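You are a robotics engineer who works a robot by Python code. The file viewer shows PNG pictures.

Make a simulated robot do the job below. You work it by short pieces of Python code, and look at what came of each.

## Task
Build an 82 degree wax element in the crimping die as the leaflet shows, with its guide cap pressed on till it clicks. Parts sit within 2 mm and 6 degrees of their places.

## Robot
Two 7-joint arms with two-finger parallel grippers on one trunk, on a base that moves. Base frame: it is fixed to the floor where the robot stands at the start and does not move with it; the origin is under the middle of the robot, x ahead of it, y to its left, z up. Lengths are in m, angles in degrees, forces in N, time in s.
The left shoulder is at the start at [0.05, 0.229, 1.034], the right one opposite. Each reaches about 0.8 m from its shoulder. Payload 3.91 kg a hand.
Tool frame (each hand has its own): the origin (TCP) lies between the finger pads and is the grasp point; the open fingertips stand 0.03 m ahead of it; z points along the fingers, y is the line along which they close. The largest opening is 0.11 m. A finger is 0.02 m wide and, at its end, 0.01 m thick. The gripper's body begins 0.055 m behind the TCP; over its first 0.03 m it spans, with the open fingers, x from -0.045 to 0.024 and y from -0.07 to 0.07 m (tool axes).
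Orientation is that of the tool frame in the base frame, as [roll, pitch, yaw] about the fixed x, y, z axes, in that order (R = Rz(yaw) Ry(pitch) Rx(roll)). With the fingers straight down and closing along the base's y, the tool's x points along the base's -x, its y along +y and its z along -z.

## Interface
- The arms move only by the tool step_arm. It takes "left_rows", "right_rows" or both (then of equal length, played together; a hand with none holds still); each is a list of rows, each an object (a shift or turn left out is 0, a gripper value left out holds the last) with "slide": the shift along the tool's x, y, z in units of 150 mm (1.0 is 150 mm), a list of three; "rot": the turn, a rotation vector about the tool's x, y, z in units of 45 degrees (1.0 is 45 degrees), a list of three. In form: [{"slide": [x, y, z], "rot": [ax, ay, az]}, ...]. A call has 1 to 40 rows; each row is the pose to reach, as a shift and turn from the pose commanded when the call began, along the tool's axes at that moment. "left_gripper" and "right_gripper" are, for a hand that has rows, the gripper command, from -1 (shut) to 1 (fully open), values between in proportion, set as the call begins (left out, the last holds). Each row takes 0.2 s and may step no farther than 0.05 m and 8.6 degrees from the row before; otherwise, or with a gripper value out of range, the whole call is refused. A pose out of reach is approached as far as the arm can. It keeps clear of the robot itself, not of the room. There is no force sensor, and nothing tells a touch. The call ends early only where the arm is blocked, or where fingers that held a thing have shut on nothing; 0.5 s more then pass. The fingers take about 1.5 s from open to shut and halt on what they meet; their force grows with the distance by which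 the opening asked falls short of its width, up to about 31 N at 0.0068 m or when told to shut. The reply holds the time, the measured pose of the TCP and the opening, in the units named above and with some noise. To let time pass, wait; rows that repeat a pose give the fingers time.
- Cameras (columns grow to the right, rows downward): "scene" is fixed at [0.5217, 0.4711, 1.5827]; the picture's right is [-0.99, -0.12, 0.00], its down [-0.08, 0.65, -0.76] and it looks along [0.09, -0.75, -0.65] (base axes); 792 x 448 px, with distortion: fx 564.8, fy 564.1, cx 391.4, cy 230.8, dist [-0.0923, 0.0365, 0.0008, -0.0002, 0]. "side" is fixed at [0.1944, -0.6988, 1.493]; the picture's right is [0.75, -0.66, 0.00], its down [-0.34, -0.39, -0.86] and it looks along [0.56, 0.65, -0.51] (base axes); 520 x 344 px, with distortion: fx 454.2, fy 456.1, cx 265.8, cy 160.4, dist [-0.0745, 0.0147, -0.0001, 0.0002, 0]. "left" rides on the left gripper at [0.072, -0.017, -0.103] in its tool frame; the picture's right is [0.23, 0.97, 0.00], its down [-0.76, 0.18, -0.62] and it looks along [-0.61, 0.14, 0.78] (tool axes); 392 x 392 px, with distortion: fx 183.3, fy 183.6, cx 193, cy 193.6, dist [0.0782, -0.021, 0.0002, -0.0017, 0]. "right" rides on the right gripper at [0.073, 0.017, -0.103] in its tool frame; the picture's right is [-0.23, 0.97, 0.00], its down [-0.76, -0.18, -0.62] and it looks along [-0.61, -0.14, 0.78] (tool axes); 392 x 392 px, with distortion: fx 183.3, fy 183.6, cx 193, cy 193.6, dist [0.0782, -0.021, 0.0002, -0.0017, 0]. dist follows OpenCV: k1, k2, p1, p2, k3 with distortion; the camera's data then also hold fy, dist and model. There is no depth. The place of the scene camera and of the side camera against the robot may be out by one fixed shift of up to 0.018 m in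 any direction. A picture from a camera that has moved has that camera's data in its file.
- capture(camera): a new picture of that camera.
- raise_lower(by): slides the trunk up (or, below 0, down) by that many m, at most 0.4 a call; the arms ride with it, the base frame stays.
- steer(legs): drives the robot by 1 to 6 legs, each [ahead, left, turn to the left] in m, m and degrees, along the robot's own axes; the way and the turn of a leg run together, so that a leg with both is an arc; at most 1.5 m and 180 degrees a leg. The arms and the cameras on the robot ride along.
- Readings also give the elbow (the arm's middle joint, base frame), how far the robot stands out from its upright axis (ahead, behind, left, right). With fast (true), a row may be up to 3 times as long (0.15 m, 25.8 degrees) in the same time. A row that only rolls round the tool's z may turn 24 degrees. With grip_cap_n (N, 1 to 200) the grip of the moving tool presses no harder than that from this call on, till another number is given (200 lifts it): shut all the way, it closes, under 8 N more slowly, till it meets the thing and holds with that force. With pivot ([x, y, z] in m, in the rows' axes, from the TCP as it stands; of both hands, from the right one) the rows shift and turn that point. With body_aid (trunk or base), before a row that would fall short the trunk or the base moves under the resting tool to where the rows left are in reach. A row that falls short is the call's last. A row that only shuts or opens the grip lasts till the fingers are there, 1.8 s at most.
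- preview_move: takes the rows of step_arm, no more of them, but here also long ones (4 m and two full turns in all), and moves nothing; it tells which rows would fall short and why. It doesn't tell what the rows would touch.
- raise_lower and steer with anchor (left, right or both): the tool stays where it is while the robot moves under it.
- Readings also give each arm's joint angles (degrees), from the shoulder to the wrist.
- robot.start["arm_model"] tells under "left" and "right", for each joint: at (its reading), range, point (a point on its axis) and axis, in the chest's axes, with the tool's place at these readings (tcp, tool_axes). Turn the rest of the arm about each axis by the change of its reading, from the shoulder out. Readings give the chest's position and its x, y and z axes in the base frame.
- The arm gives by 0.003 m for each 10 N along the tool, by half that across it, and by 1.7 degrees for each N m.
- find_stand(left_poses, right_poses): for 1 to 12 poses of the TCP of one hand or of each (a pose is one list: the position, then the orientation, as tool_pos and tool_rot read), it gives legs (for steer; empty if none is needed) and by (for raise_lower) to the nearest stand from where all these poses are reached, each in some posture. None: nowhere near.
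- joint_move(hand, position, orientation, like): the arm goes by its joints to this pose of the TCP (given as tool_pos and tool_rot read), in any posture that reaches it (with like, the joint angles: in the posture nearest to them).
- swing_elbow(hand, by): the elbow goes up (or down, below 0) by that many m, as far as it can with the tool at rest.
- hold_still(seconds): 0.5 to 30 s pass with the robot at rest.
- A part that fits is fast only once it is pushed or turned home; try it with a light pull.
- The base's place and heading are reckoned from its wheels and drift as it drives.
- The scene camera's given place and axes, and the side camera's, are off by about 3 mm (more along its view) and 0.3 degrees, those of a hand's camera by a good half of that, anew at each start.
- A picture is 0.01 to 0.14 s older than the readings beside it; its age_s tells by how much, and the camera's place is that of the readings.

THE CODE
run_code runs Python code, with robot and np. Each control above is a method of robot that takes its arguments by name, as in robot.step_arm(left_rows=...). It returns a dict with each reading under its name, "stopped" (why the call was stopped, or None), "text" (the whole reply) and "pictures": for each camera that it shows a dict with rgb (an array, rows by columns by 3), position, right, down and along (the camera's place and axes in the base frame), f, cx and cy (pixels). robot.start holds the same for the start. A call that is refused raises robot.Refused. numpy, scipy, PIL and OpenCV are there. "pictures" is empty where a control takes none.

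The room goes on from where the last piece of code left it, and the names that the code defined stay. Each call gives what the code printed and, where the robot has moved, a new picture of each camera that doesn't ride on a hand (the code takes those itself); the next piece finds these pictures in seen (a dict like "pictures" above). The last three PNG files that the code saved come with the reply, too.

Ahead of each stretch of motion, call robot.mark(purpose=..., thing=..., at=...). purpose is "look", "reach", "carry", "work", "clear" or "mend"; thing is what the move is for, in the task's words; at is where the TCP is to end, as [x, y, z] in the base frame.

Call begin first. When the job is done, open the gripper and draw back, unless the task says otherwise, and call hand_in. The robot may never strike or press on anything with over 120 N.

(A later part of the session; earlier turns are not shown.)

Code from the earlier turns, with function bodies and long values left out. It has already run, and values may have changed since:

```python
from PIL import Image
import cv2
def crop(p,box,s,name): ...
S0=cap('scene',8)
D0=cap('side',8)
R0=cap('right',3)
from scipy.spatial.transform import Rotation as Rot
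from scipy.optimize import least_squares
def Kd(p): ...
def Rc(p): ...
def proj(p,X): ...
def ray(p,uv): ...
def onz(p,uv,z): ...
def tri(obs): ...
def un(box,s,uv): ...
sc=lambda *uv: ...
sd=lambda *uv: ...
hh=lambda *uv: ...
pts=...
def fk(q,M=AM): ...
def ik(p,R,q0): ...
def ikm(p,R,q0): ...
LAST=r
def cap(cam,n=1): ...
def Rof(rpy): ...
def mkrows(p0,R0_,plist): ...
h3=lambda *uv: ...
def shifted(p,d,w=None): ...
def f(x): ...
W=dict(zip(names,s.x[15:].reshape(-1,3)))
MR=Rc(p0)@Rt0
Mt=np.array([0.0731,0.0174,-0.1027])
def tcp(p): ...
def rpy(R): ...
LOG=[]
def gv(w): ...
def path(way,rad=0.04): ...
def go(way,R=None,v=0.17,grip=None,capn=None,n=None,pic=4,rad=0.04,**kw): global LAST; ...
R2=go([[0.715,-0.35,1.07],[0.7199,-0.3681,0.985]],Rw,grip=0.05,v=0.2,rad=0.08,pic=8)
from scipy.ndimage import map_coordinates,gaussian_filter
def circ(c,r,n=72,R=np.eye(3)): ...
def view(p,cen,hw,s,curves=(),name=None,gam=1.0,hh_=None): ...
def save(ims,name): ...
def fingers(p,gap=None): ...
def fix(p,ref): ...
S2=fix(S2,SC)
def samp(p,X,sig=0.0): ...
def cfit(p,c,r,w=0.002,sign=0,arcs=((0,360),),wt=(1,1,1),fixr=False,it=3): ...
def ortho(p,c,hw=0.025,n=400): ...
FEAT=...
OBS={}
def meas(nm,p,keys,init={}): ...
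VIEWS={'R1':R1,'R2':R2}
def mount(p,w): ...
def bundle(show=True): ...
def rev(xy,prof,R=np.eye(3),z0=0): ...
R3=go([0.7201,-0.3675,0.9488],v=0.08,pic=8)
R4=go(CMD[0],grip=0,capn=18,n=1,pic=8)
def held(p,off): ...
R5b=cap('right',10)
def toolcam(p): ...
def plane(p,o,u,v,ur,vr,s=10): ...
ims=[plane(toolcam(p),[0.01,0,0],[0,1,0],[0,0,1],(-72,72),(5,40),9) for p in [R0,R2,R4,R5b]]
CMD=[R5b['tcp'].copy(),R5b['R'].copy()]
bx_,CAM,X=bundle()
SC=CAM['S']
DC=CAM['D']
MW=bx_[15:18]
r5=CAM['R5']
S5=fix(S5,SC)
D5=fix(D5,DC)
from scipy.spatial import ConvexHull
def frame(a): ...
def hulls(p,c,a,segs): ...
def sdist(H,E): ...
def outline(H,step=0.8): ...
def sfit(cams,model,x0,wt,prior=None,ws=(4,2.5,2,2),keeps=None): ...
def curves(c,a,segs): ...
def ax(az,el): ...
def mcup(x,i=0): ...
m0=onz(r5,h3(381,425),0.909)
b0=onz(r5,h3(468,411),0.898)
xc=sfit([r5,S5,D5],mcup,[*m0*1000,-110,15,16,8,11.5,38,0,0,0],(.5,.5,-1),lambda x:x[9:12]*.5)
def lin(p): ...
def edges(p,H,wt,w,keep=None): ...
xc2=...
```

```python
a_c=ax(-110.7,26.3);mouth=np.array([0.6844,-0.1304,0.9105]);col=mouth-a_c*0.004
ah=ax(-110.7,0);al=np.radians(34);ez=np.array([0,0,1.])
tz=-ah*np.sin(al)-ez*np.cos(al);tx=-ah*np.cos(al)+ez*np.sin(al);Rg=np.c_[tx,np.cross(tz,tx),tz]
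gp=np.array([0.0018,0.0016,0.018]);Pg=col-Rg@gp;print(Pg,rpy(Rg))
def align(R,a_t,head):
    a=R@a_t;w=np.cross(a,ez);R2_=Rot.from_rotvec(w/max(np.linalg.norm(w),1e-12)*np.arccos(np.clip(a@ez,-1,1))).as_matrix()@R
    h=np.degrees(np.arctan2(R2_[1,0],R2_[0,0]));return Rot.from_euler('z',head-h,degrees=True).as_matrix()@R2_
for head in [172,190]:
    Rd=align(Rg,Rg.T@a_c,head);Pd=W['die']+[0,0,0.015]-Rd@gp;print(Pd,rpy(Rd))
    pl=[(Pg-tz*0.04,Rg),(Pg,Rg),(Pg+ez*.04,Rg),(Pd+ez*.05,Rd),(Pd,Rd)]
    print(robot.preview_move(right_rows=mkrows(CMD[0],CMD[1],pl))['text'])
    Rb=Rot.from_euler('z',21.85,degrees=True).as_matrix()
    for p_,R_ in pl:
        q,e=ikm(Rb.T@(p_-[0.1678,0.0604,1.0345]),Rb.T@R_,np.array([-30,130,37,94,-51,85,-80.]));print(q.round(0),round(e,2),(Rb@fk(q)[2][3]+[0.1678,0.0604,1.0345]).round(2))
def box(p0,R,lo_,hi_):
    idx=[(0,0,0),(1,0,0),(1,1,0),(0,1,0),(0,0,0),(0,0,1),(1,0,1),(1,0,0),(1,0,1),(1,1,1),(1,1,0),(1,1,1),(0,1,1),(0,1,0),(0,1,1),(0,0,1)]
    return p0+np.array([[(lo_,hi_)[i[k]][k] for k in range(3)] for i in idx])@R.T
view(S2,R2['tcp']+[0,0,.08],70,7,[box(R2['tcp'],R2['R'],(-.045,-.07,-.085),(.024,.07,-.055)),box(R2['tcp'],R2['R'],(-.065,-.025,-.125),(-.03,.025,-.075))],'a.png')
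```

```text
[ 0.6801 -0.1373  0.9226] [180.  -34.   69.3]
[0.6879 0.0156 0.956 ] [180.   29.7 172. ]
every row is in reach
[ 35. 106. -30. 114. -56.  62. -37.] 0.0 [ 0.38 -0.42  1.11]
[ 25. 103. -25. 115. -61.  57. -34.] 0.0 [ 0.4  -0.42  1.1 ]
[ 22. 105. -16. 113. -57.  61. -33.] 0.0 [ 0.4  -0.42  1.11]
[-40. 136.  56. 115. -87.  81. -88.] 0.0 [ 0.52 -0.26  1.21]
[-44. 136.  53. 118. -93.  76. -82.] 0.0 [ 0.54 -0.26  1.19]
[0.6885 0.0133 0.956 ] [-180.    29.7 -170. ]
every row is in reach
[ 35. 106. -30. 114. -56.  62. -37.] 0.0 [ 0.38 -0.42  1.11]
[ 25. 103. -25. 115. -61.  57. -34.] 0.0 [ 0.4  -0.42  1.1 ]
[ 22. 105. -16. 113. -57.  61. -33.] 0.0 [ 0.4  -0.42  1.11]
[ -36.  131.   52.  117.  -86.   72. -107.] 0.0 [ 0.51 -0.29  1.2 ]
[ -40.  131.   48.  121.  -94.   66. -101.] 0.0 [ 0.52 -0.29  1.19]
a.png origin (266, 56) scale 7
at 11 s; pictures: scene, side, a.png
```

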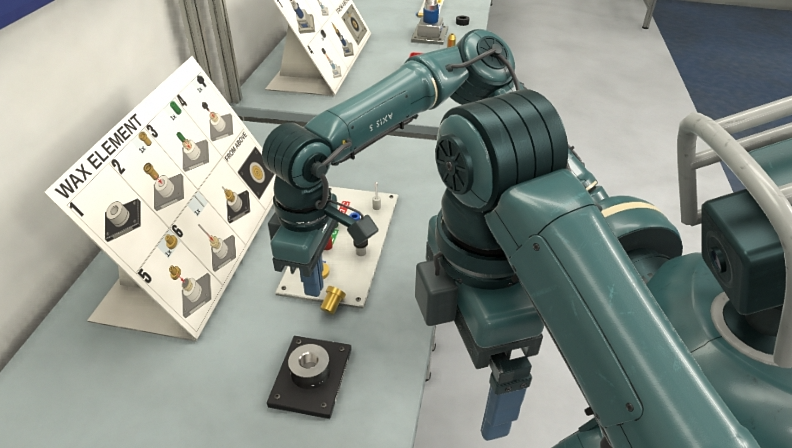

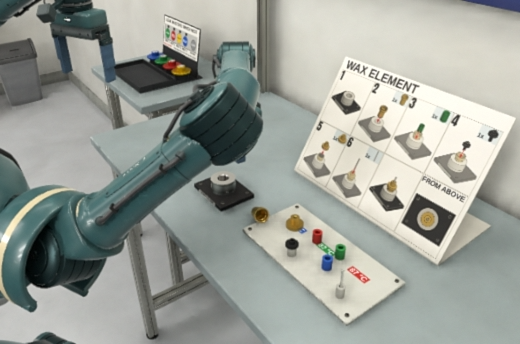

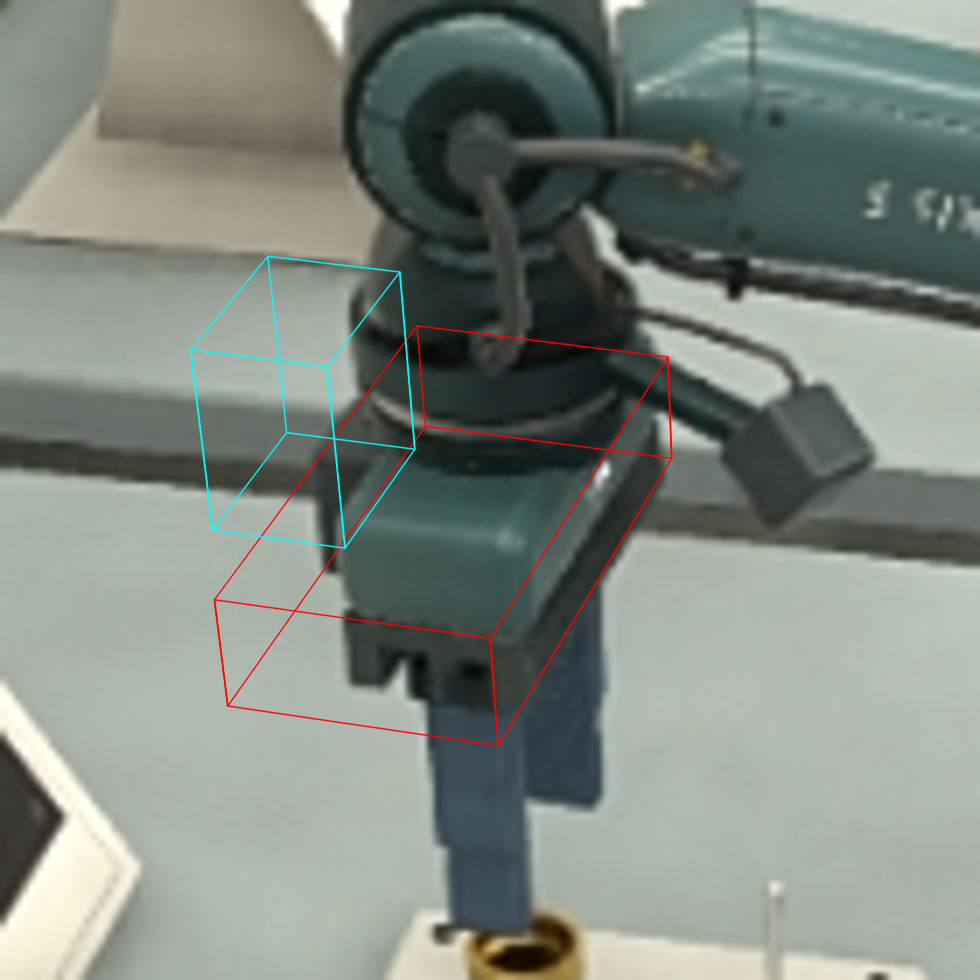

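```python
_go=go
def go(*a,**k):
    p=_go(*a,**k)
    if LAST['stopped']: CMD[0],CMD[1]=p['tcp'].copy(),p['R'].copy()
    return p
robot.mark(purpose="mend",thing="fallen brass cup",at=[float(v) for v in Pg])
R6=go([Pg-tz*0.075+ez*.005,Pg-tz*0.03],Rg,grip=0.05,capn=200,pic=8)
r6=mount(R6,MW)
S6=fix(cap('scene',6),SC)
CUP=[[(0.0158,0),(0.0158,-0.008)],[(0.0118,-0.008),(0.0118,-0.036),(0.0108,-0.037)]]
crop(R6,(0,0,392,260),3,'a.png')
save([view(r6,(195,150),55,7,curves(mouth,a_c,CUP)),view(S6,col,40,8,curves(mouth,a_c,CUP)+fingers(R6))],'b.png')
```

```text
#4 t 15.9 stopped None cmd [ 0.6742 -0.153   0.9475] cam-tcp [ 0.673  -0.1529  0.9459] err mm [-1.1  0.  -1.6] rot err [-0.06 -0.03  0.3 ] 
   read [0.676, -0.1512, 0.944] [179.7, -33.9, 69.9] gap 0.0498 q [4.6, 70.0, 24.2, 114.2, -82.6, 93.3, -24.5] chest [0.1678, 0.0605, 1.0348] [0.163, 0.058, 21.6]
at 16 s; pictures: scene, side, a.png, b.png
```

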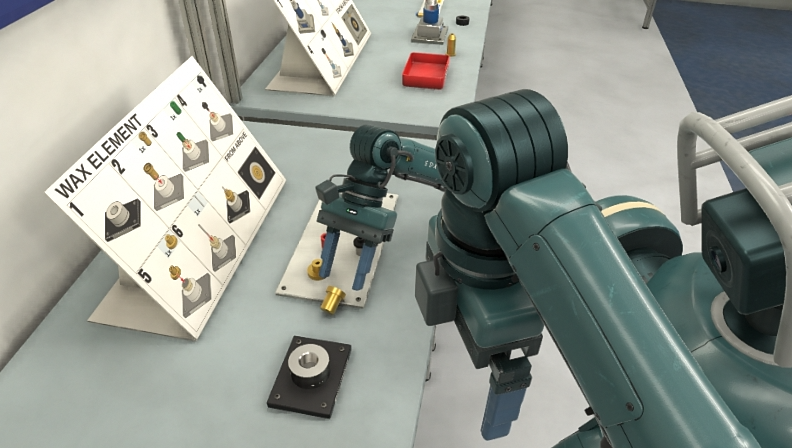

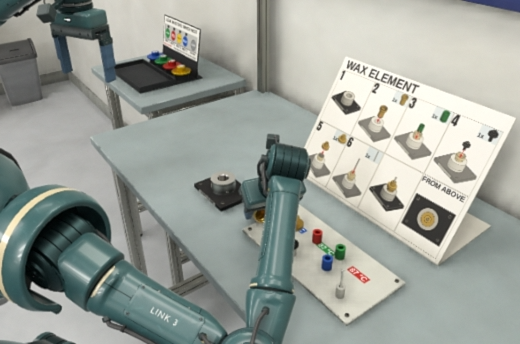

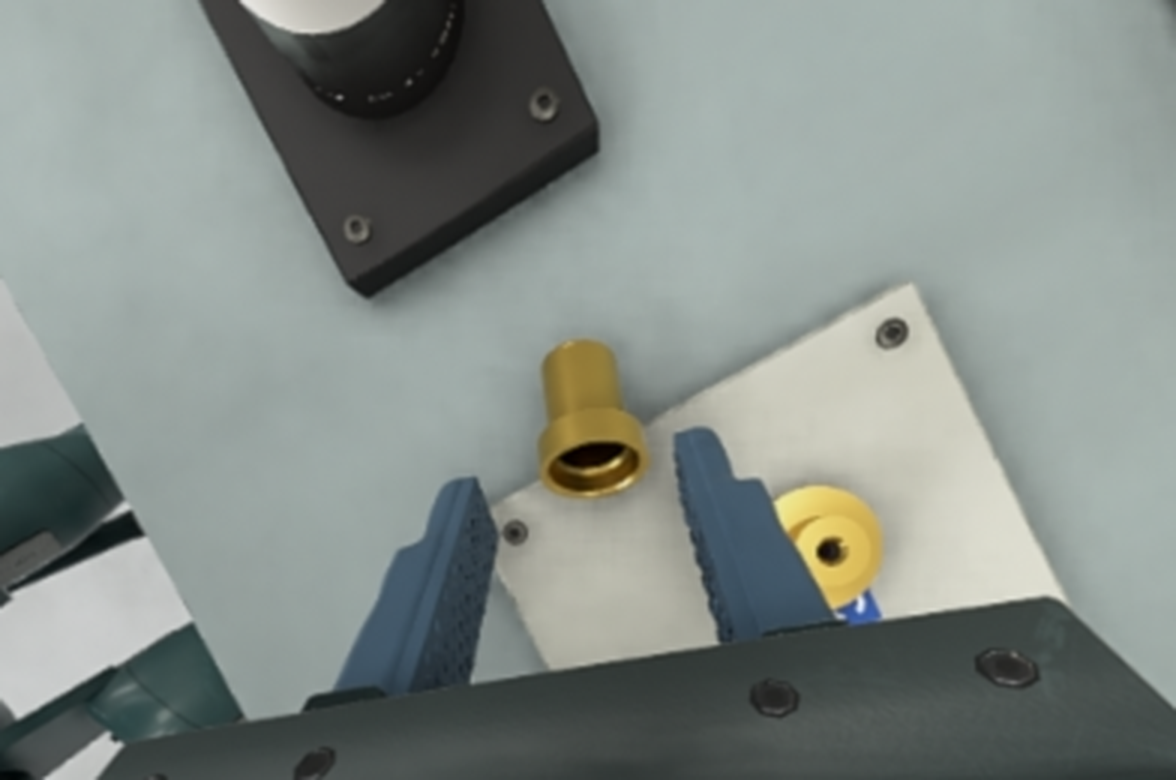

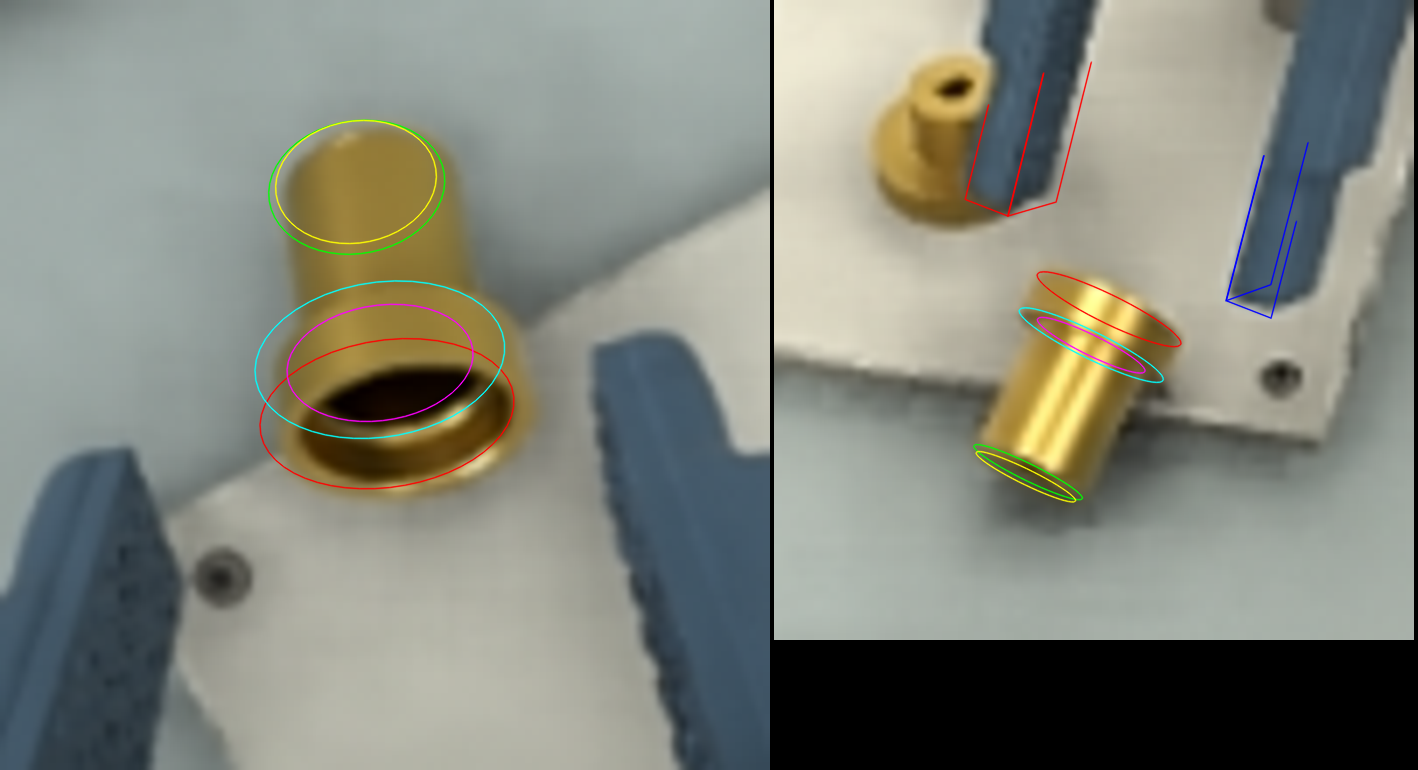

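```python
FEAT.update({k:(0.0022,1) for k in['d1','d2','d3','d4']})
def meas(nm,p,keys,init={},show=True):
    for k in keys:
        c=onz(p,init[k],W[k][2]) if k in init else W[k]
        c,r,e,ok=cfit(p,c,FEAT[k][0],0.003 if k=='die' else (0.0015 if k[0]=='d' else 0.0025),FEAT[k][1]);OBS[nm,k]=proj(p,c)[0]
        if show:print(nm,k,c,round(r*1000,2),round(e,2),round(ok,2))
meas('R6',R6,['h3','h4','d1','d2'],{'h3':h3(515,532),'h4':h3(891,333),'d1':h3(543,104),'d2':h3(356,229)});VIEWS['R6']=R6
meas('R5',R5b,['d1','d2','d3','d4'],{'d1':h3(631,421),'d2':h3(590,248),'d3':h3(877,141),'d4':h3(867,351)})
for k in['d1','d2','d3']:OBS['S',k]=pts[k][0]
OBS['S','d4']=sc(136,1131)
def mount(p,w):
    R=tcp(p)[1];return shifted(p,R@w[3:6] if len(w)>3 else np.zeros(3),R@w[:3])
def bundle(show=True):
    ks=sorted({k for _,k in OBS});vs=list(VIEWS);n0=21+6*len(vs)
    def cams(x):
        C={'S':shifted(S0,x[0:3]+x[3:6],x[9:12]),'D':shifted(D0,x[0:3]+x[6:9],x[12:15])}
        for i,v in enumerate(vs): C[v]=shifted(mount(VIEWS[v],x[15:21]),x[21+6*i:24+6*i],x[24+6*i:27+6*i])
        return C
    def f(x):
        C=cams(x);X=dict(zip(ks,x[n0:].reshape(-1,3)))
        e=[(proj(C[v],X[k])[0]-uv)/.2 for (v,k),uv in OBS.items()]
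        zz=[np.array([X[k][2] for k in g]) for g in [['h1','h2','h3','h4'],['green','blue','red'],['d1','d2','d3','d4']]]
        return np.r_[np.ravel(e),x[0:3]/.012,x[3:9]/.004,x[9:15]/.006,x[15:18]/.003,x[18:21]/.002,x[21:n0]/np.tile([.0004]*3+[.001]*3,len(vs)),np.concatenate([z-z.mean() for z in zz])/.0001,(sum(X[k] for k in['d1','d2','d3','d4'])/4-X['die'])[:2]/.0001]
    b=least_squares(f,np.r_[np.zeros(n0),np.ravel([W[k] for k in ks])],x_scale=.001)
    X=dict(zip(ks,b.x[n0:].reshape(-1,3)));sdv=np.sqrt(np.diag(np.linalg.inv(b.jac.T@b.jac)))
    if show:
        print('cost',b.cost,'mount',np.degrees(b.x[15:18]),b.x[18:21]*1000,sdv[18:21]*1000);print(b.x[21:n0].reshape(-1,6)*1000)
        for i,k in enumerate(ks):print(k,X[k])
        print({k:(b.fun[2*i:2*i+2]*.2).round(2).tolist() for i,k in enumerate(OBS) if np.abs(b.fun[2*i:2*i+2]).max()>1.5})
    return b.x,cams(b.x),X
bx_,CAM,X=bundle();W.update(X);SC=CAM['S'];DC=CAM['D'];MW=bx_[15:21];r5=CAM['R5'];r6=CAM['R6'];S5=fix(S5,SC);D5=fix(D5,DC)
x_=sfit([r6,r5,S5,D5],mcup,[*(onz(r6,h3(594,467),0.9105)*1000),-110.7,26,16,8,12,37,0,0,0],(.5,.5,-1),lambda x:x[9:12]*3,(3,2,2));print(x_)
save([view(p,mcup(x_)[0]-mcup(x_)[1]*.018,hw,s_,[c for j,c in enumerate(curves(*mcup(x_,i))) if j!=2]) for i,(p,hw,s_) in enumerate([(r6,32,9),(r5,25,9),(S5,20,10)])],'a.png')
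def intool(pc,X): # point in the nominal camera-derived tool frame
    return Mt+Rot.from_rotvec(MW[:3]).as_matrix()@MR.T@Rc(pc)@(np.array(X)-pc['position'])
m_,a_c,_=mcup(x_);print('collar in tool',intool(r6,m_-a_c*.0036),'axis',intool(r6,m_+a_c)-intool(r6,m_))
```

```text
R6 h3 [ 0.6522 -0.1333  0.8916] 4.2 0.08 1.0
R6 h4 [ 0.7781 -0.1433  0.8917] 4.27 0.14 1.0
R6 d1 [ 0.7265 -0.0339  0.8958] 1.92 0.14 1.0
R6 d2 [ 0.6601 -0.0283  0.8954] 1.86 0.09 1.0
R5 d1 [ 0.7249 -0.0341  0.8958] 1.49 0.08 1.0
R5 d2 [ 0.6591 -0.029   0.8954] 1.53 0.08 1.0
R5 d3 [0.6667 0.0679 0.8949] 1.93 0.1 1.0
R5 d4 [0.733  0.0624 0.8952] 1.84 0.09 1.0
cost 20.256619994798168 mount [ 0.0103  0.0121 -0.1326] [-1.0126 -0.9042 -0.0066] [0.6726 0.5483 1.7267]
[[ 0.0802  0.2167  0.4487  0.0536 -0.4576 -0.8083]
 [ 0.0502  0.6776  0.4678  1.0526 -0.1677 -0.5065]
 [ 0.1286 -0.2523  0.0158 -0.0548 -0.1554 -0.4408]
 [-0.1962 -0.2245 -0.3701 -0.4838  0.2822  0.6167]
 [-0.1669 -0.4592 -0.3834 -0.3316  0.376   1.2228]
 [ 0.0975  0.044  -0.1665  0.0777 -0.1038  0.1629]]
blue [ 0.6865 -0.3126  0.9151]
d1 [ 0.7251 -0.0354  0.8968]
d2 [ 0.6594 -0.0304  0.8968]
d3 [0.6665 0.0654 0.8968]
d4 [0.7324 0.0604 0.8968]
die [0.6959 0.015  0.924 ]
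green [ 0.7264 -0.3092  0.9152]
h1 [ 0.756  -0.4182  0.8916]
h2 [ 0.6309 -0.4083  0.8916]
h3 [ 0.6516 -0.1341  0.8916]
h4 [ 0.777  -0.1436  0.8916]
red [ 0.7264 -0.2504  0.9151]
{}
rms px 0.345 [189, 142, 95, 68]
[ 684.8029 -133.3296  910.055  -109.8068   24.0045   15.5948    8.9567   11.3647   37.283     0.1987    0.455    -1.3915]
collar in tool [0.0016 0.0049 0.0451] axis [-0.5304  0.0096 -0.8477]
at 16 s; pictures: a.png
```

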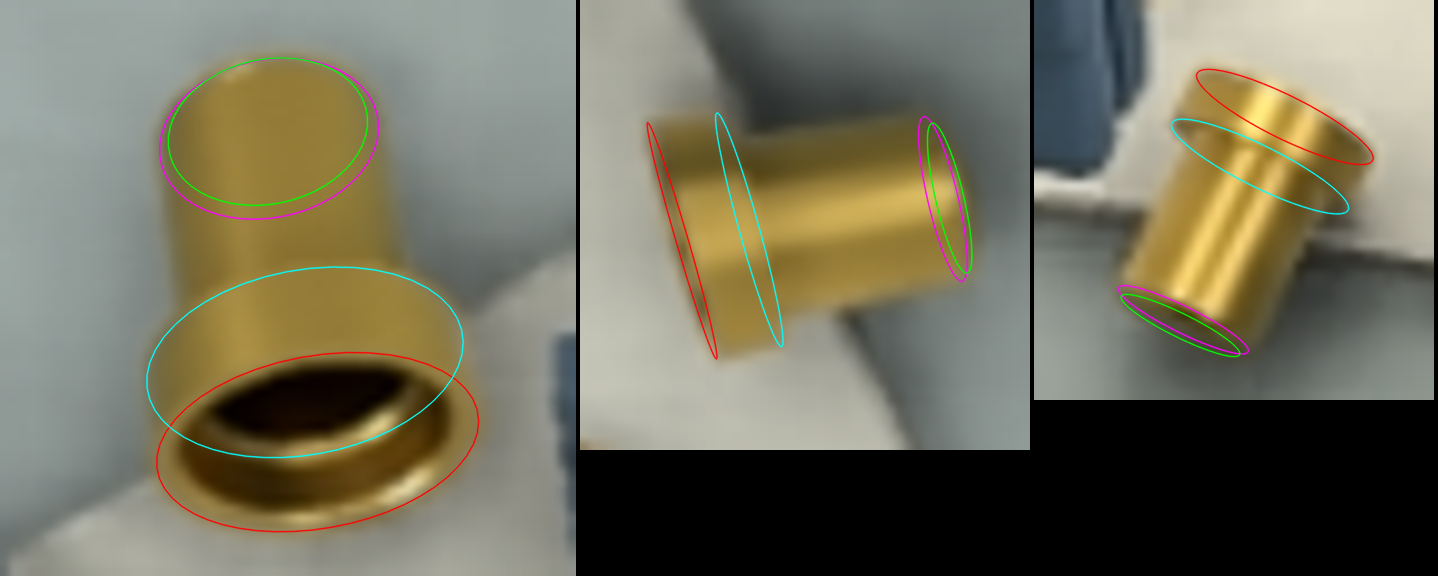

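```python
R7=go(CMD[0]+CMD[1]@np.array([0.0,0.0032,0.027]),v=0.05,pic=6)
view(R7,(195,165),55,8,name='a.png')
def mcupT(x,i=0):
    return x[:3]/1000,np.array([-np.sin(np.radians(x[3])),np.radians(x[4]),-np.cos(np.radians(x[3]))]),[[(.0156,0),(.0156,-.009)],[(.01137,-0.002),(.01137,-.0363),(.0104,-.0373)]]
MWall=MW.copy()
def toolcam(p):
    q=dict(p);q['position']=Mt.copy();Rm=Rot.from_rotvec(MW[:3]).as_matrix()
    q['right'],q['down'],q['along']=[Rm@v for v in MR];return q
print(sfit([toolcam(R6)],mcupT,[-0.3,4.9,42,32,0],(.5,.5,-1)))
xt7=sfit([toolcam(R7)],mcupT,[-0.3,1.6,15,32,0],(.5,.5,-1));print(xt7)
```

```text
#5 t 16.9 stopped None cmd [ 0.6825 -0.14    0.9251] cam-tcp [ 0.6832 -0.1383  0.9229] err mm [ 0.7  1.7 -2.2] rot err [-0.05 -0.16  0.38] 
   read [0.6841, -0.1382, 0.9227] [179.7, -33.9, 69.9] gap 0.0498 q [5.5, 69.8, 18.3, 114.1, -84.9, 88.9, -24.9] chest [0.1678, 0.0605, 1.0348] [0.163, 0.058, 21.6]
a.png origin (140, 110) scale 8
rms px 0.208 [188]
[ 0.103   5.0521 41.4264 31.2508  0.6776]
rms px 0.24 [214]
[-0.2862  1.8153 14.1028 31.3656  0.5308]
at 17 s; pictures: scene, side, a.png
```

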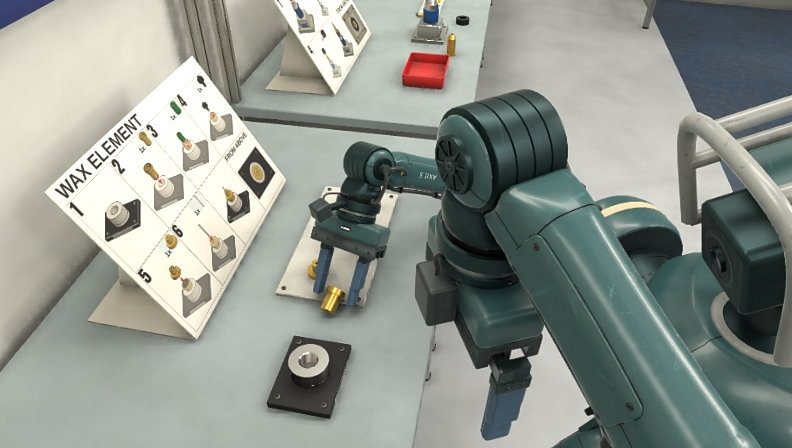

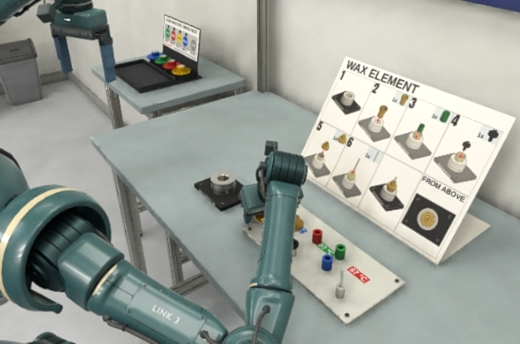

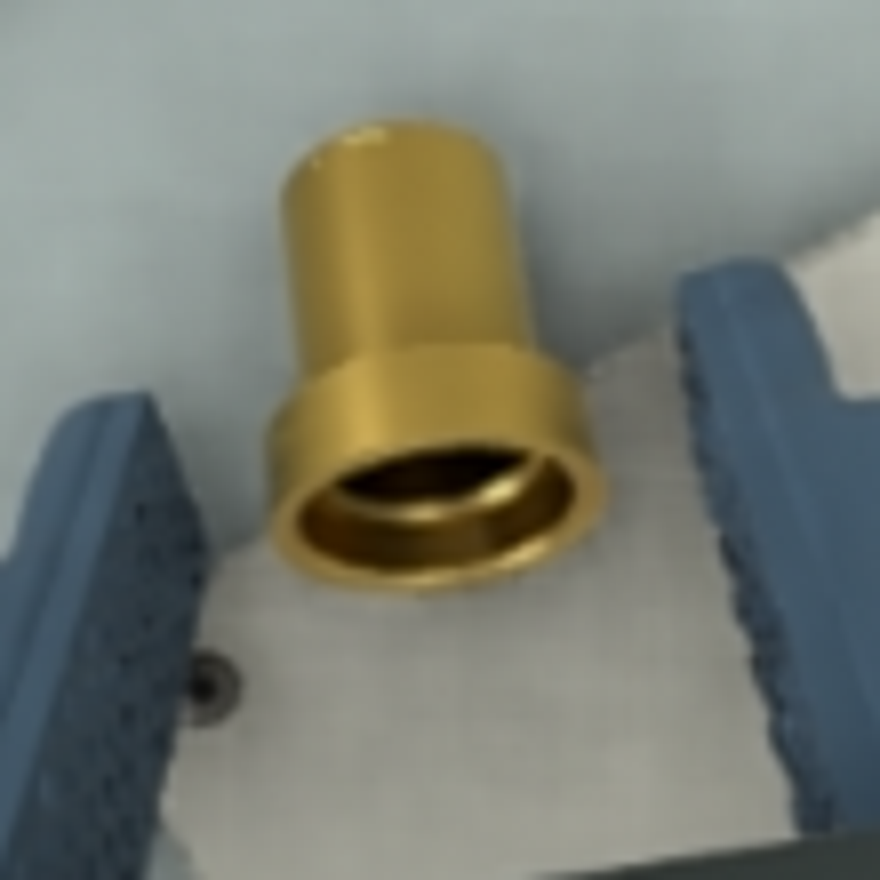

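```python
R8=go(CMD[0],grip=0,n=1,pic=6)
save([view(R7,(195,165),42,8,gam=.7),view(R8,(195,165),42,8,gam=.7)],'a.png')
xt8=sfit([toolcam(R8)],mcupT,xt7,(.5,.5,-1));print(xt8)
```

```text
#6 t 17.7 stopped None cmd [ 0.6825 -0.14    0.9251] cam-tcp [ 0.683  -0.1384  0.9233] err mm [ 0.5  1.6 -1.8] rot err [-0.06 -0.22 -0.1 ] 
   read [0.6838, -0.1383, 0.9231] [179.6, -33.7, 69.5] gap 0.0312 q [5.3, 69.8, 18.6, 114.4, -85.2, 88.8, -24.4] chest [0.1677, 0.0605, 1.0348] [0.163, 0.058, 21.6]
rms px 0.266 [212]
[-0.4983  1.5307 14.9432 31.4384  0.4964]
at 18 s; pictures: scene, side, a.png
```

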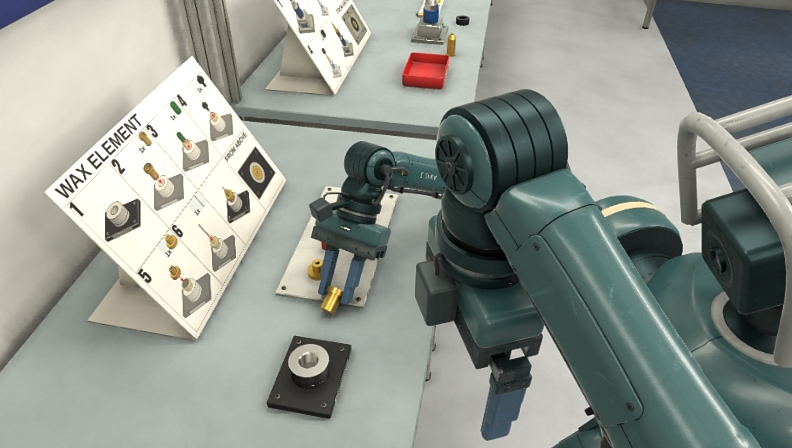

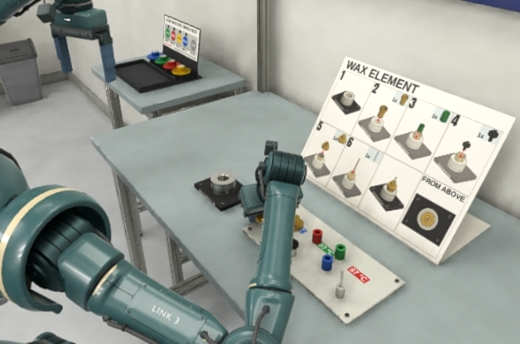

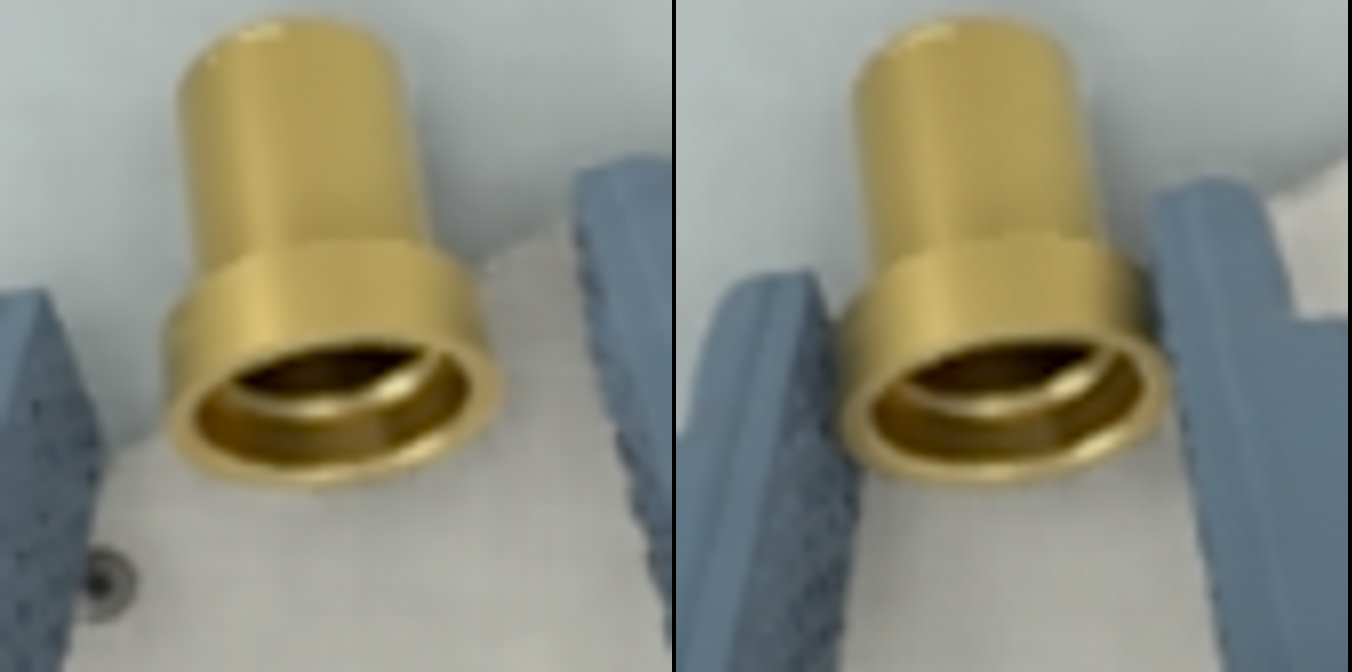

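```python
robot.mark(purpose="mend",thing="fallen brass cup, lifted to check the grip",at=[float(v) for v in CMD[0]+ez*.015])
R9=go(CMD[0]+ez*0.015,n=3,pic=6)
save([view(R8,(195,165),42,8,gam=.7),view(R9,(195,165),42,8,gam=.7)],'a.png')
xt9=sfit([toolcam(R9)],mcupT,xt8,(.5,.5,-1));print(xt9)
```

```text
#7 t 18.6 stopped None cmd [ 0.6825 -0.14    0.9401] cam-tcp [ 0.6822 -0.1389  0.9369] err mm [-0.3  1.1 -3.2] rot err [-0.22 -0.17 -0.16] 
   read [0.6842, -0.1387, 0.9376] [179.6, -33.7, 69.4] gap 0.0312 q [7.7, 71.8, 17.5, 113.9, -83.2, 89.2, -23.4] chest [0.1677, 0.0605, 1.0348] [0.163, 0.058, 21.6]
rms px 0.27 [209]
[-0.6281  1.5059 14.8452 31.9017  0.3813]
at 19 s; pictures: scene, side, a.png
```

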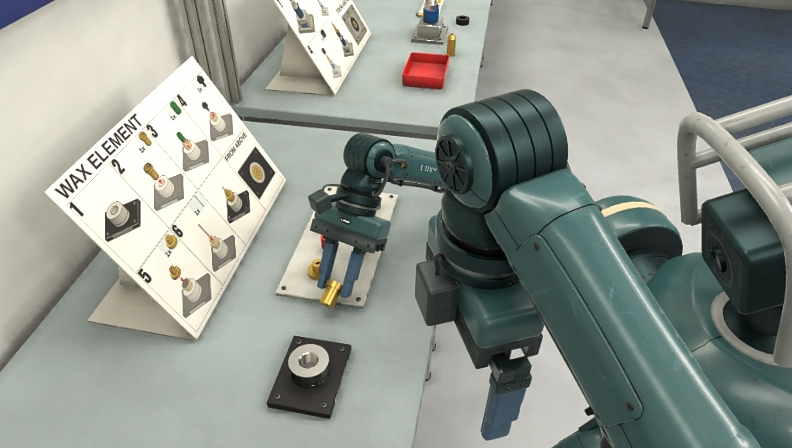

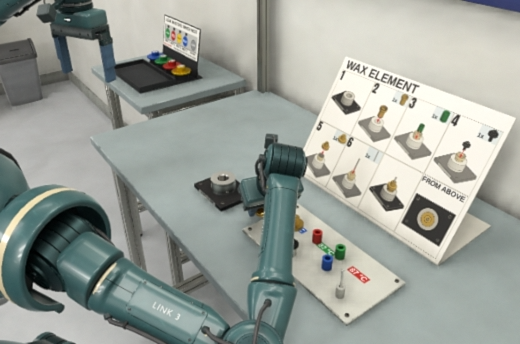

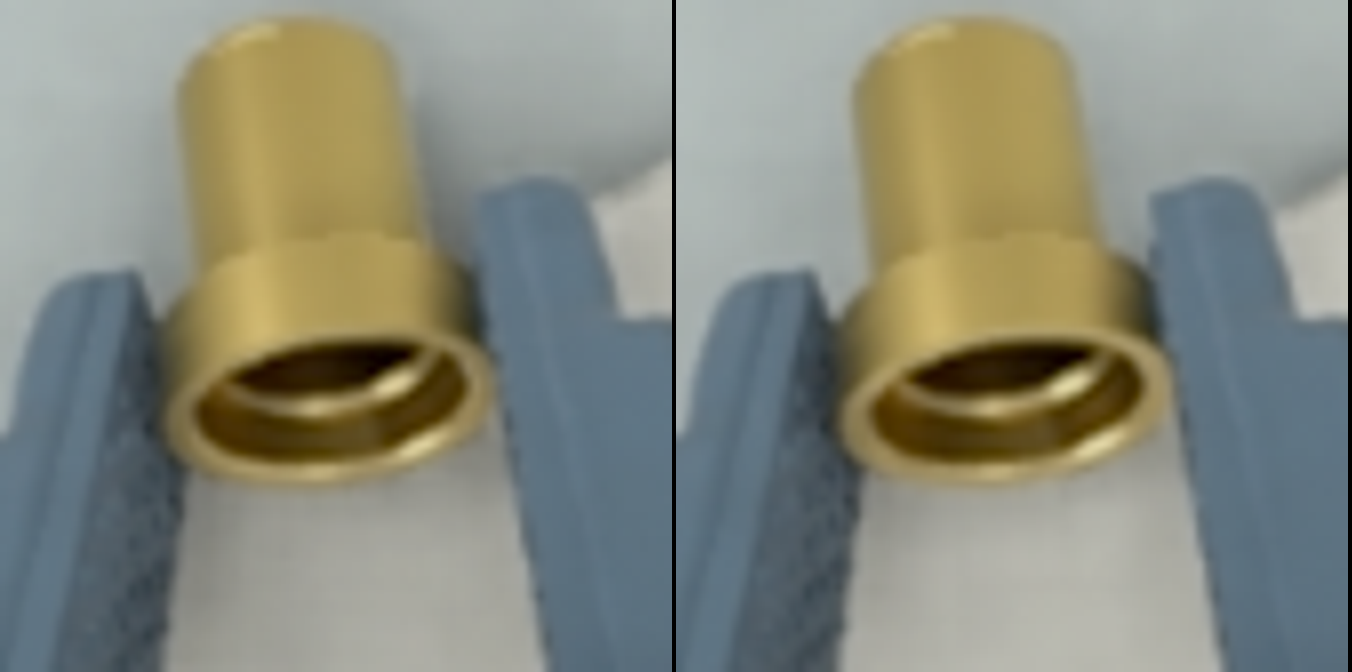

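```python
xt=np.array([-0.5,1.5,14.6,31.6,0.2]);m_t,a_t,_=mcupT(xt);a_t/=np.linalg.norm(a_t)
Rd=align(Rg,a_t,176);Pd=W['die']+ez*(0.0375+0.007)-Rd@(m_t+MW[3:6]);print(Pd,rpy(Rd))
robot.mark(purpose="carry",thing="brass cup into the crimping die",at=[float(v) for v in Pd-ez*.025])
R10=go([[0.683,-0.125,1.0],[Pd[0],Pd[1]-0.005,1.0],Pd],Rd,pic=8)
S10=fix(cap('scene',8),SC)
xt10=sfit([toolcam(R10)],mcupT,xt9,(.5,.5,-1));print(xt10)
r10=mount(R10,MW)
def fromtool(pc,Xt): return pc['position']+Rc(pc).T@MR@Rot.from_rotvec(MW[:3]).as_matrix().T@(np.array(Xt)-Mt)
diem=[(0.028,0.924),(0.0135,0.924)]
cv_=curves(fromtool(r10,m_t),R10['R']@a_t,mcupT(xt)[2])+rev(W['die'],diem)
crop(R10,(0,0,392,260),3,'a.png')
save([view(r10,(195,140),60,6,cv_),view(S10,W['die']+ez*.02,32,11,cv_)],'b.png')
```

```text
[0.6869 0.015  0.9801] [179.7652  31.5998 176.    ]
#8 t 23.2 stopped None cmd [0.6869 0.015  0.9801] cam-tcp [0.686  0.0174 0.9781] err mm [-0.9  2.4 -2.1] rot err [-0.16 -0.01  0.14] 
   read [0.6867, 0.0162, 0.9779] [179.9, 31.6, 176.3] gap 0.0312 q [99.9, 51.2, -80.6, 118.8, -108.5, 102.7, -91.8] chest [0.1678, 0.0605, 1.0344] [0.163, 0.058, 21.6]
rms px 0.327 [214]
[-0.5893  1.451  14.7974 32.702   0.2196]
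at 23 s; pictures: scene, side, a.png, b.png
```

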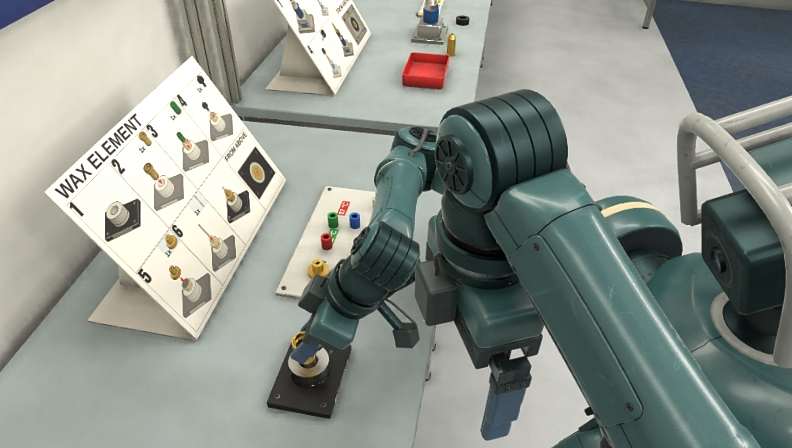

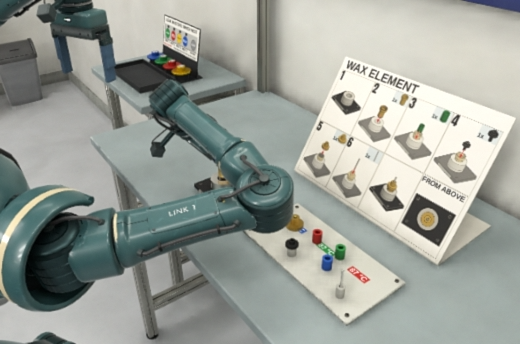

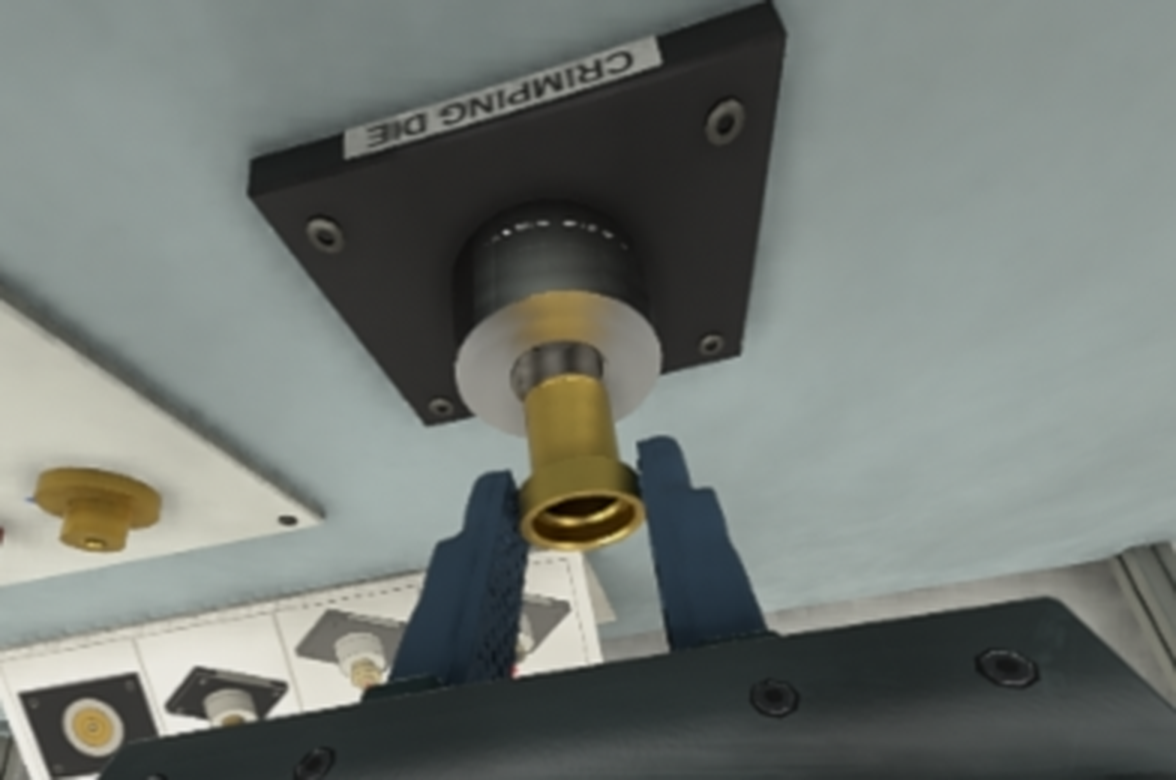

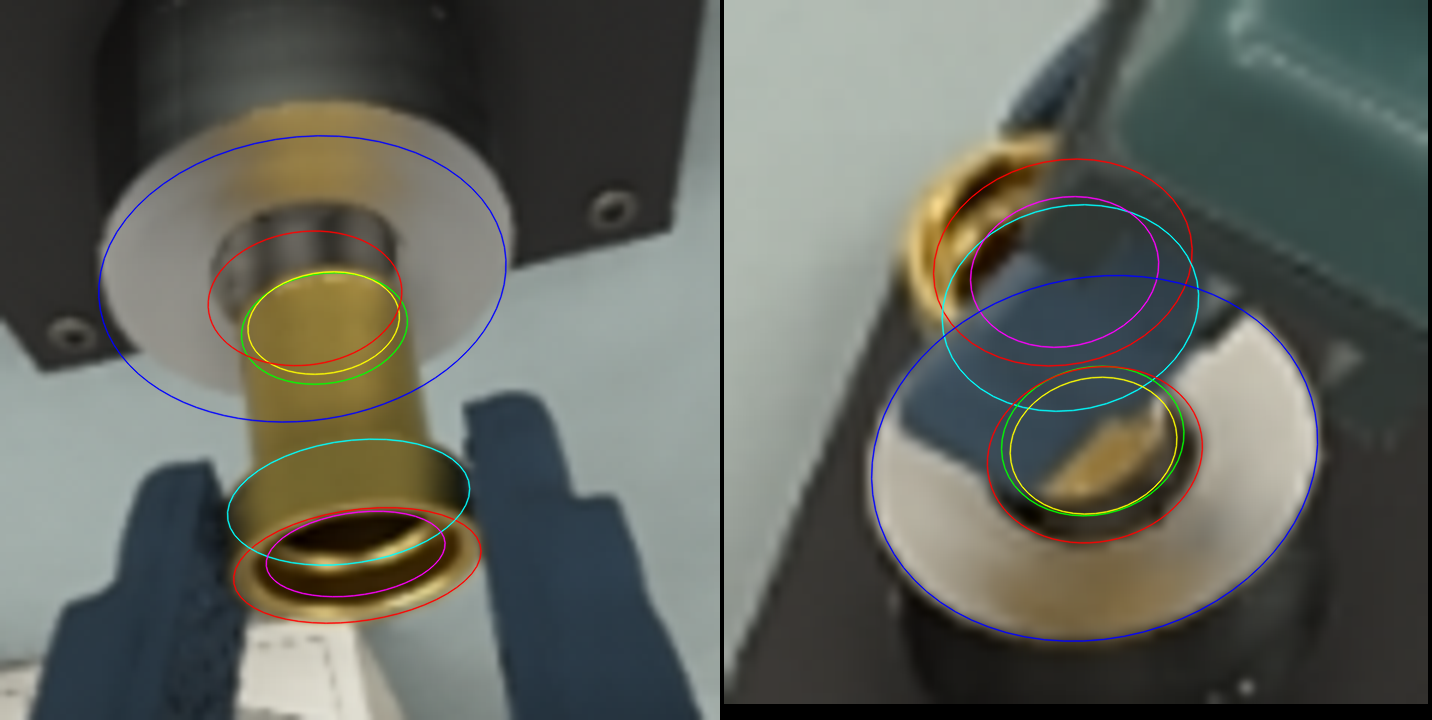

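```python
print(LAST['right_elbow'],[l[2]['right_elbow'] for l in LOG])
def locate(p,keys,init={},arcs=((0,360),),dr=0.028,show=True):
    pc=mount(p,MW);x=np.zeros(6)
    if init:
        x=least_squares(lambda x:np.r_[np.ravel([proj(shifted(pc,x[:3],x[3:]),W[k])[0]-init[k] for k in init])/.5,x[:3]/.004,x[3:]/.004],x,x_scale=.001).x
    for it in range(3):
        q=shifted(pc,x[:3],x[3:]);ob={};rim=None
        for k in keys:
            if k=='die':
                c,r,e,ok=cfit(q,W[k],dr,0.003 if it==0 else 0.002,-1,arcs);a=np.radians(np.concatenate([np.arange(u,v,30.) for u,v in arcs]));rim=proj(q,c+r*np.c_[np.cos(a),np.sin(a),0*a]);rr=(c,r,e)
            else: ob[k]=proj(q,cfit(q,W[k],FEAT[k][0],0.0015 if k[0]=='d' else 0.0025,FEAT[k][1])[0])[0]
        def f(x):
            q=shifted(pc,x[:3],x[3:]);e=[np.ravel([proj(q,W[k])[0]-ob[k] for k in ob])/.2]
            if rim is not None:
                d=np.linalg.norm(onz(q,rim,W['die'][2])-W['die'],axis=1);e+=[(d-d.mean())/.0003,[(d.mean()-0.0282)/.0002]]
            return np.concatenate(e+[x[:3]/.004,x[3:]/.004])
        fs=least_squares(f,x,x_scale=.001,loss='soft_l1',f_scale=2);x=fs.x
    if show:print('cam shift mm',(x[:3]*1000).round(2),'rot',np.degrees(x[3:]).round(2),'res',(fs.fun[:2*len(ob)]*.2).round(2),rr if rim is not None else '')
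    q=shifted(pc,x[:3],x[3:]);q['ob']=ob
    if rim is not None:q['ob']['die']=proj(q,rr[0])[0]
    return q
r10=locate(R10,['d1','d2','d3','d4','h4','die'],{'d1':h3(441,407),'d2':h3(325,235),'d3':h3(725,122),'d4':h3(711,344),'h4':h3(288,520)},arcs=((70,290),))
for xx in (xt,xt10):
    m_t,a_t,sg=mcupT(xx);m=fromtool(r10,m_t);a=fromtool(r10,m_t+a_t)-m;print('mouth-die',(m-W['die'])*1000,'bottom-die',(m-a*.0375-W['die'])*1000,np.degrees(a[:2]))
cv_=curves(m,a,sg)+rev(W['die'],diem)
save([view(r10,(195,140),60,6,cv_),view(S10,W['die']+ez*.02,32,11,cv_)],'b.png')
```

```text
[0.5763, -0.2709, 1.0738] [[0.4314, -0.4085, 1.0997], [0.4302, -0.4118, 1.0646], [0.4285, -0.4161, 1.0673], [0.4969, -0.2773, 1.228], [0.4326, -0.3984, 0.9371], [0.4359, -0.3954, 0.9353], [0.4359, -0.3954, 0.9353], [0.4395, -0.3981, 0.9508], [0.5763, -0.2709, 1.0738]]
cam shift mm [ 1.89 -1.24  2.43] rot [ 0.05 -0.01 -0.15] res [-0.23 -0.13  0.1   0.12  0.1  -0.    0.02  0.03  0.02  0.02] (array([0.6959, 0.015 , 0.924 ]), np.float64(0.028135637158428692), np.float64(0.1106402803033323))
mouth-die [ 0.9554  0.9187 44.8712] bottom-die [0.9723 0.8471 7.371 ] [-0.0258  0.1093]
mouth-die [ 1.1313  0.8578 44.7499] bottom-die [0.4278 0.8223 7.2562] [1.0749 0.0542]
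at 23 s; pictures: b.png
```

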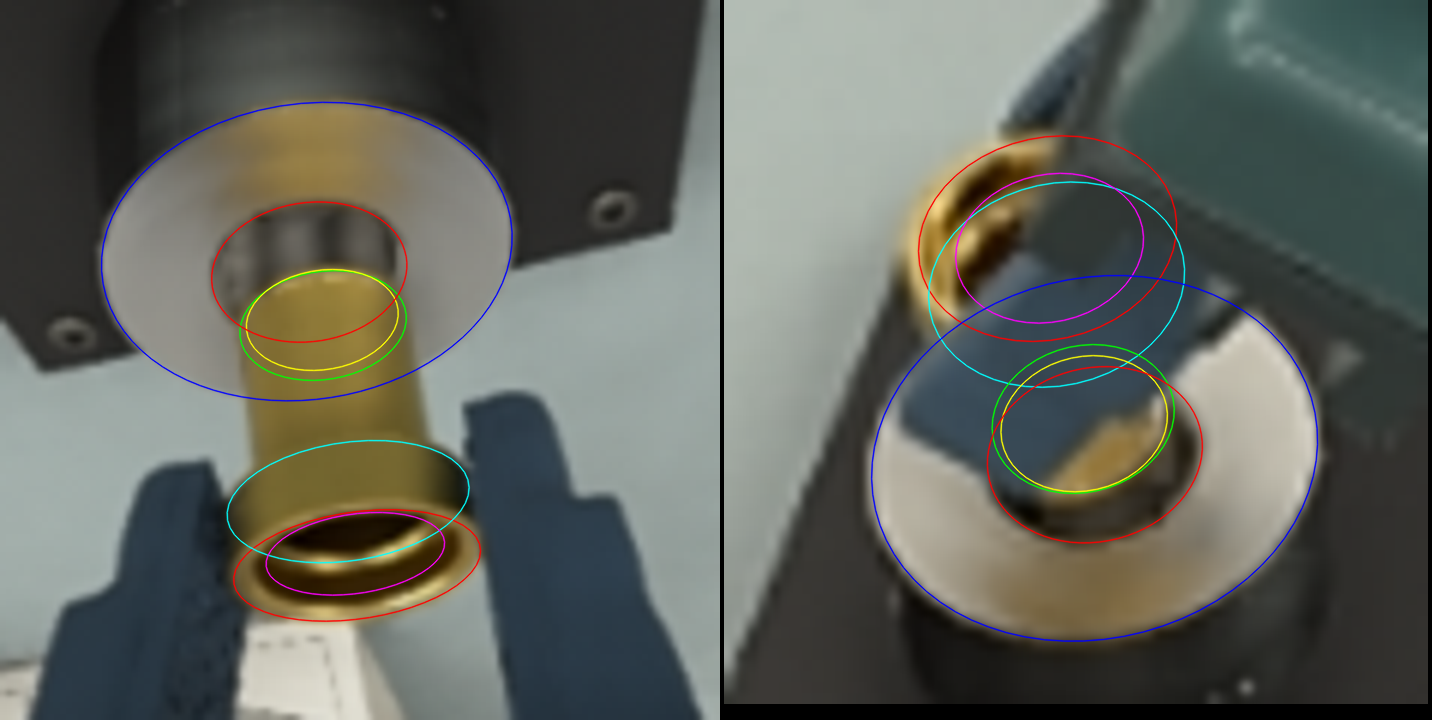

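```python
b=CMD[0]+[-0.0014,-0.0009,0]
R11=go([b-ez*0.003,b-ez*0.0225],v=0.025,pic=8,rad=0.002)
def chain(prev,pprev,p,keys):
    pc0=mount(pprev,MW);q=shifted(mount(p,MW),prev['position']-pc0['position'],Rot.from_matrix(Rc(prev).T@Rc(pc0)).as_rotvec())
    return {k:proj(q,W[k])[0] for k in keys}
r11=locate(R11,['d2','d3','d4','h4','die'],chain(r10,R10,R11,['d1','d2','d3','d4']),arcs=((110,250),))
xt11=sfit([toolcam(R11)],mcupT,xt10,(.5,.5,-1),keeps=[lambda E:E[:,1]>145],prior=lambda x:(x-xt10)*.3);print(xt11)
m_t,a_t,sg=mcupT(xt10);m=fromtool(r11,m_t);a=fromtool(r11,m_t+a_t)-m;print('mouth-die',(m-W['die'])*1000)
S11=fix(cap('scene',6),SC)
cv_=curves(m,a,sg)[:2]+rev(W['die'],diem)
save([view(r11,(195,140),60,6,cv_),view(S11,W['die']+ez*.02,32,11,cv_)],'b.png')
```

```text
#9 t 24.9 stopped None cmd [0.6855 0.0141 0.9576] cam-tcp [0.6848 0.0147 0.9568] err mm [-0.7  0.7 -0.8] rot err [0.07 0.05 0.15] 
   read [0.6848, 0.0148, 0.9555] [179.7, 31.6, 176.1] gap 0.0312 q [97.5, 52.3, -81.8, 120.8, -110.8, 100.7, -90.4] chest [0.1677, 0.0607, 1.0344] [0.163, 0.058, 21.6]
cam shift mm [0.88 0.19 1.82] rot [ 0.   -0.11 -0.01] res [ 0.07  0.29  0.12 -0.02  0.01  0.03 -0.07 -0.04] (array([0.6967, 0.0151, 0.924 ]), np.float64(0.028495556132499555), np.float64(0.33792267588155495))
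rms px 0.457 [136]
[-1.4245  1.2843 16.3036 31.2505  1.6399]
mouth-die [-0.9862 -0.0934 23.1265]
at 25 s; pictures: scene, side, b.png
```

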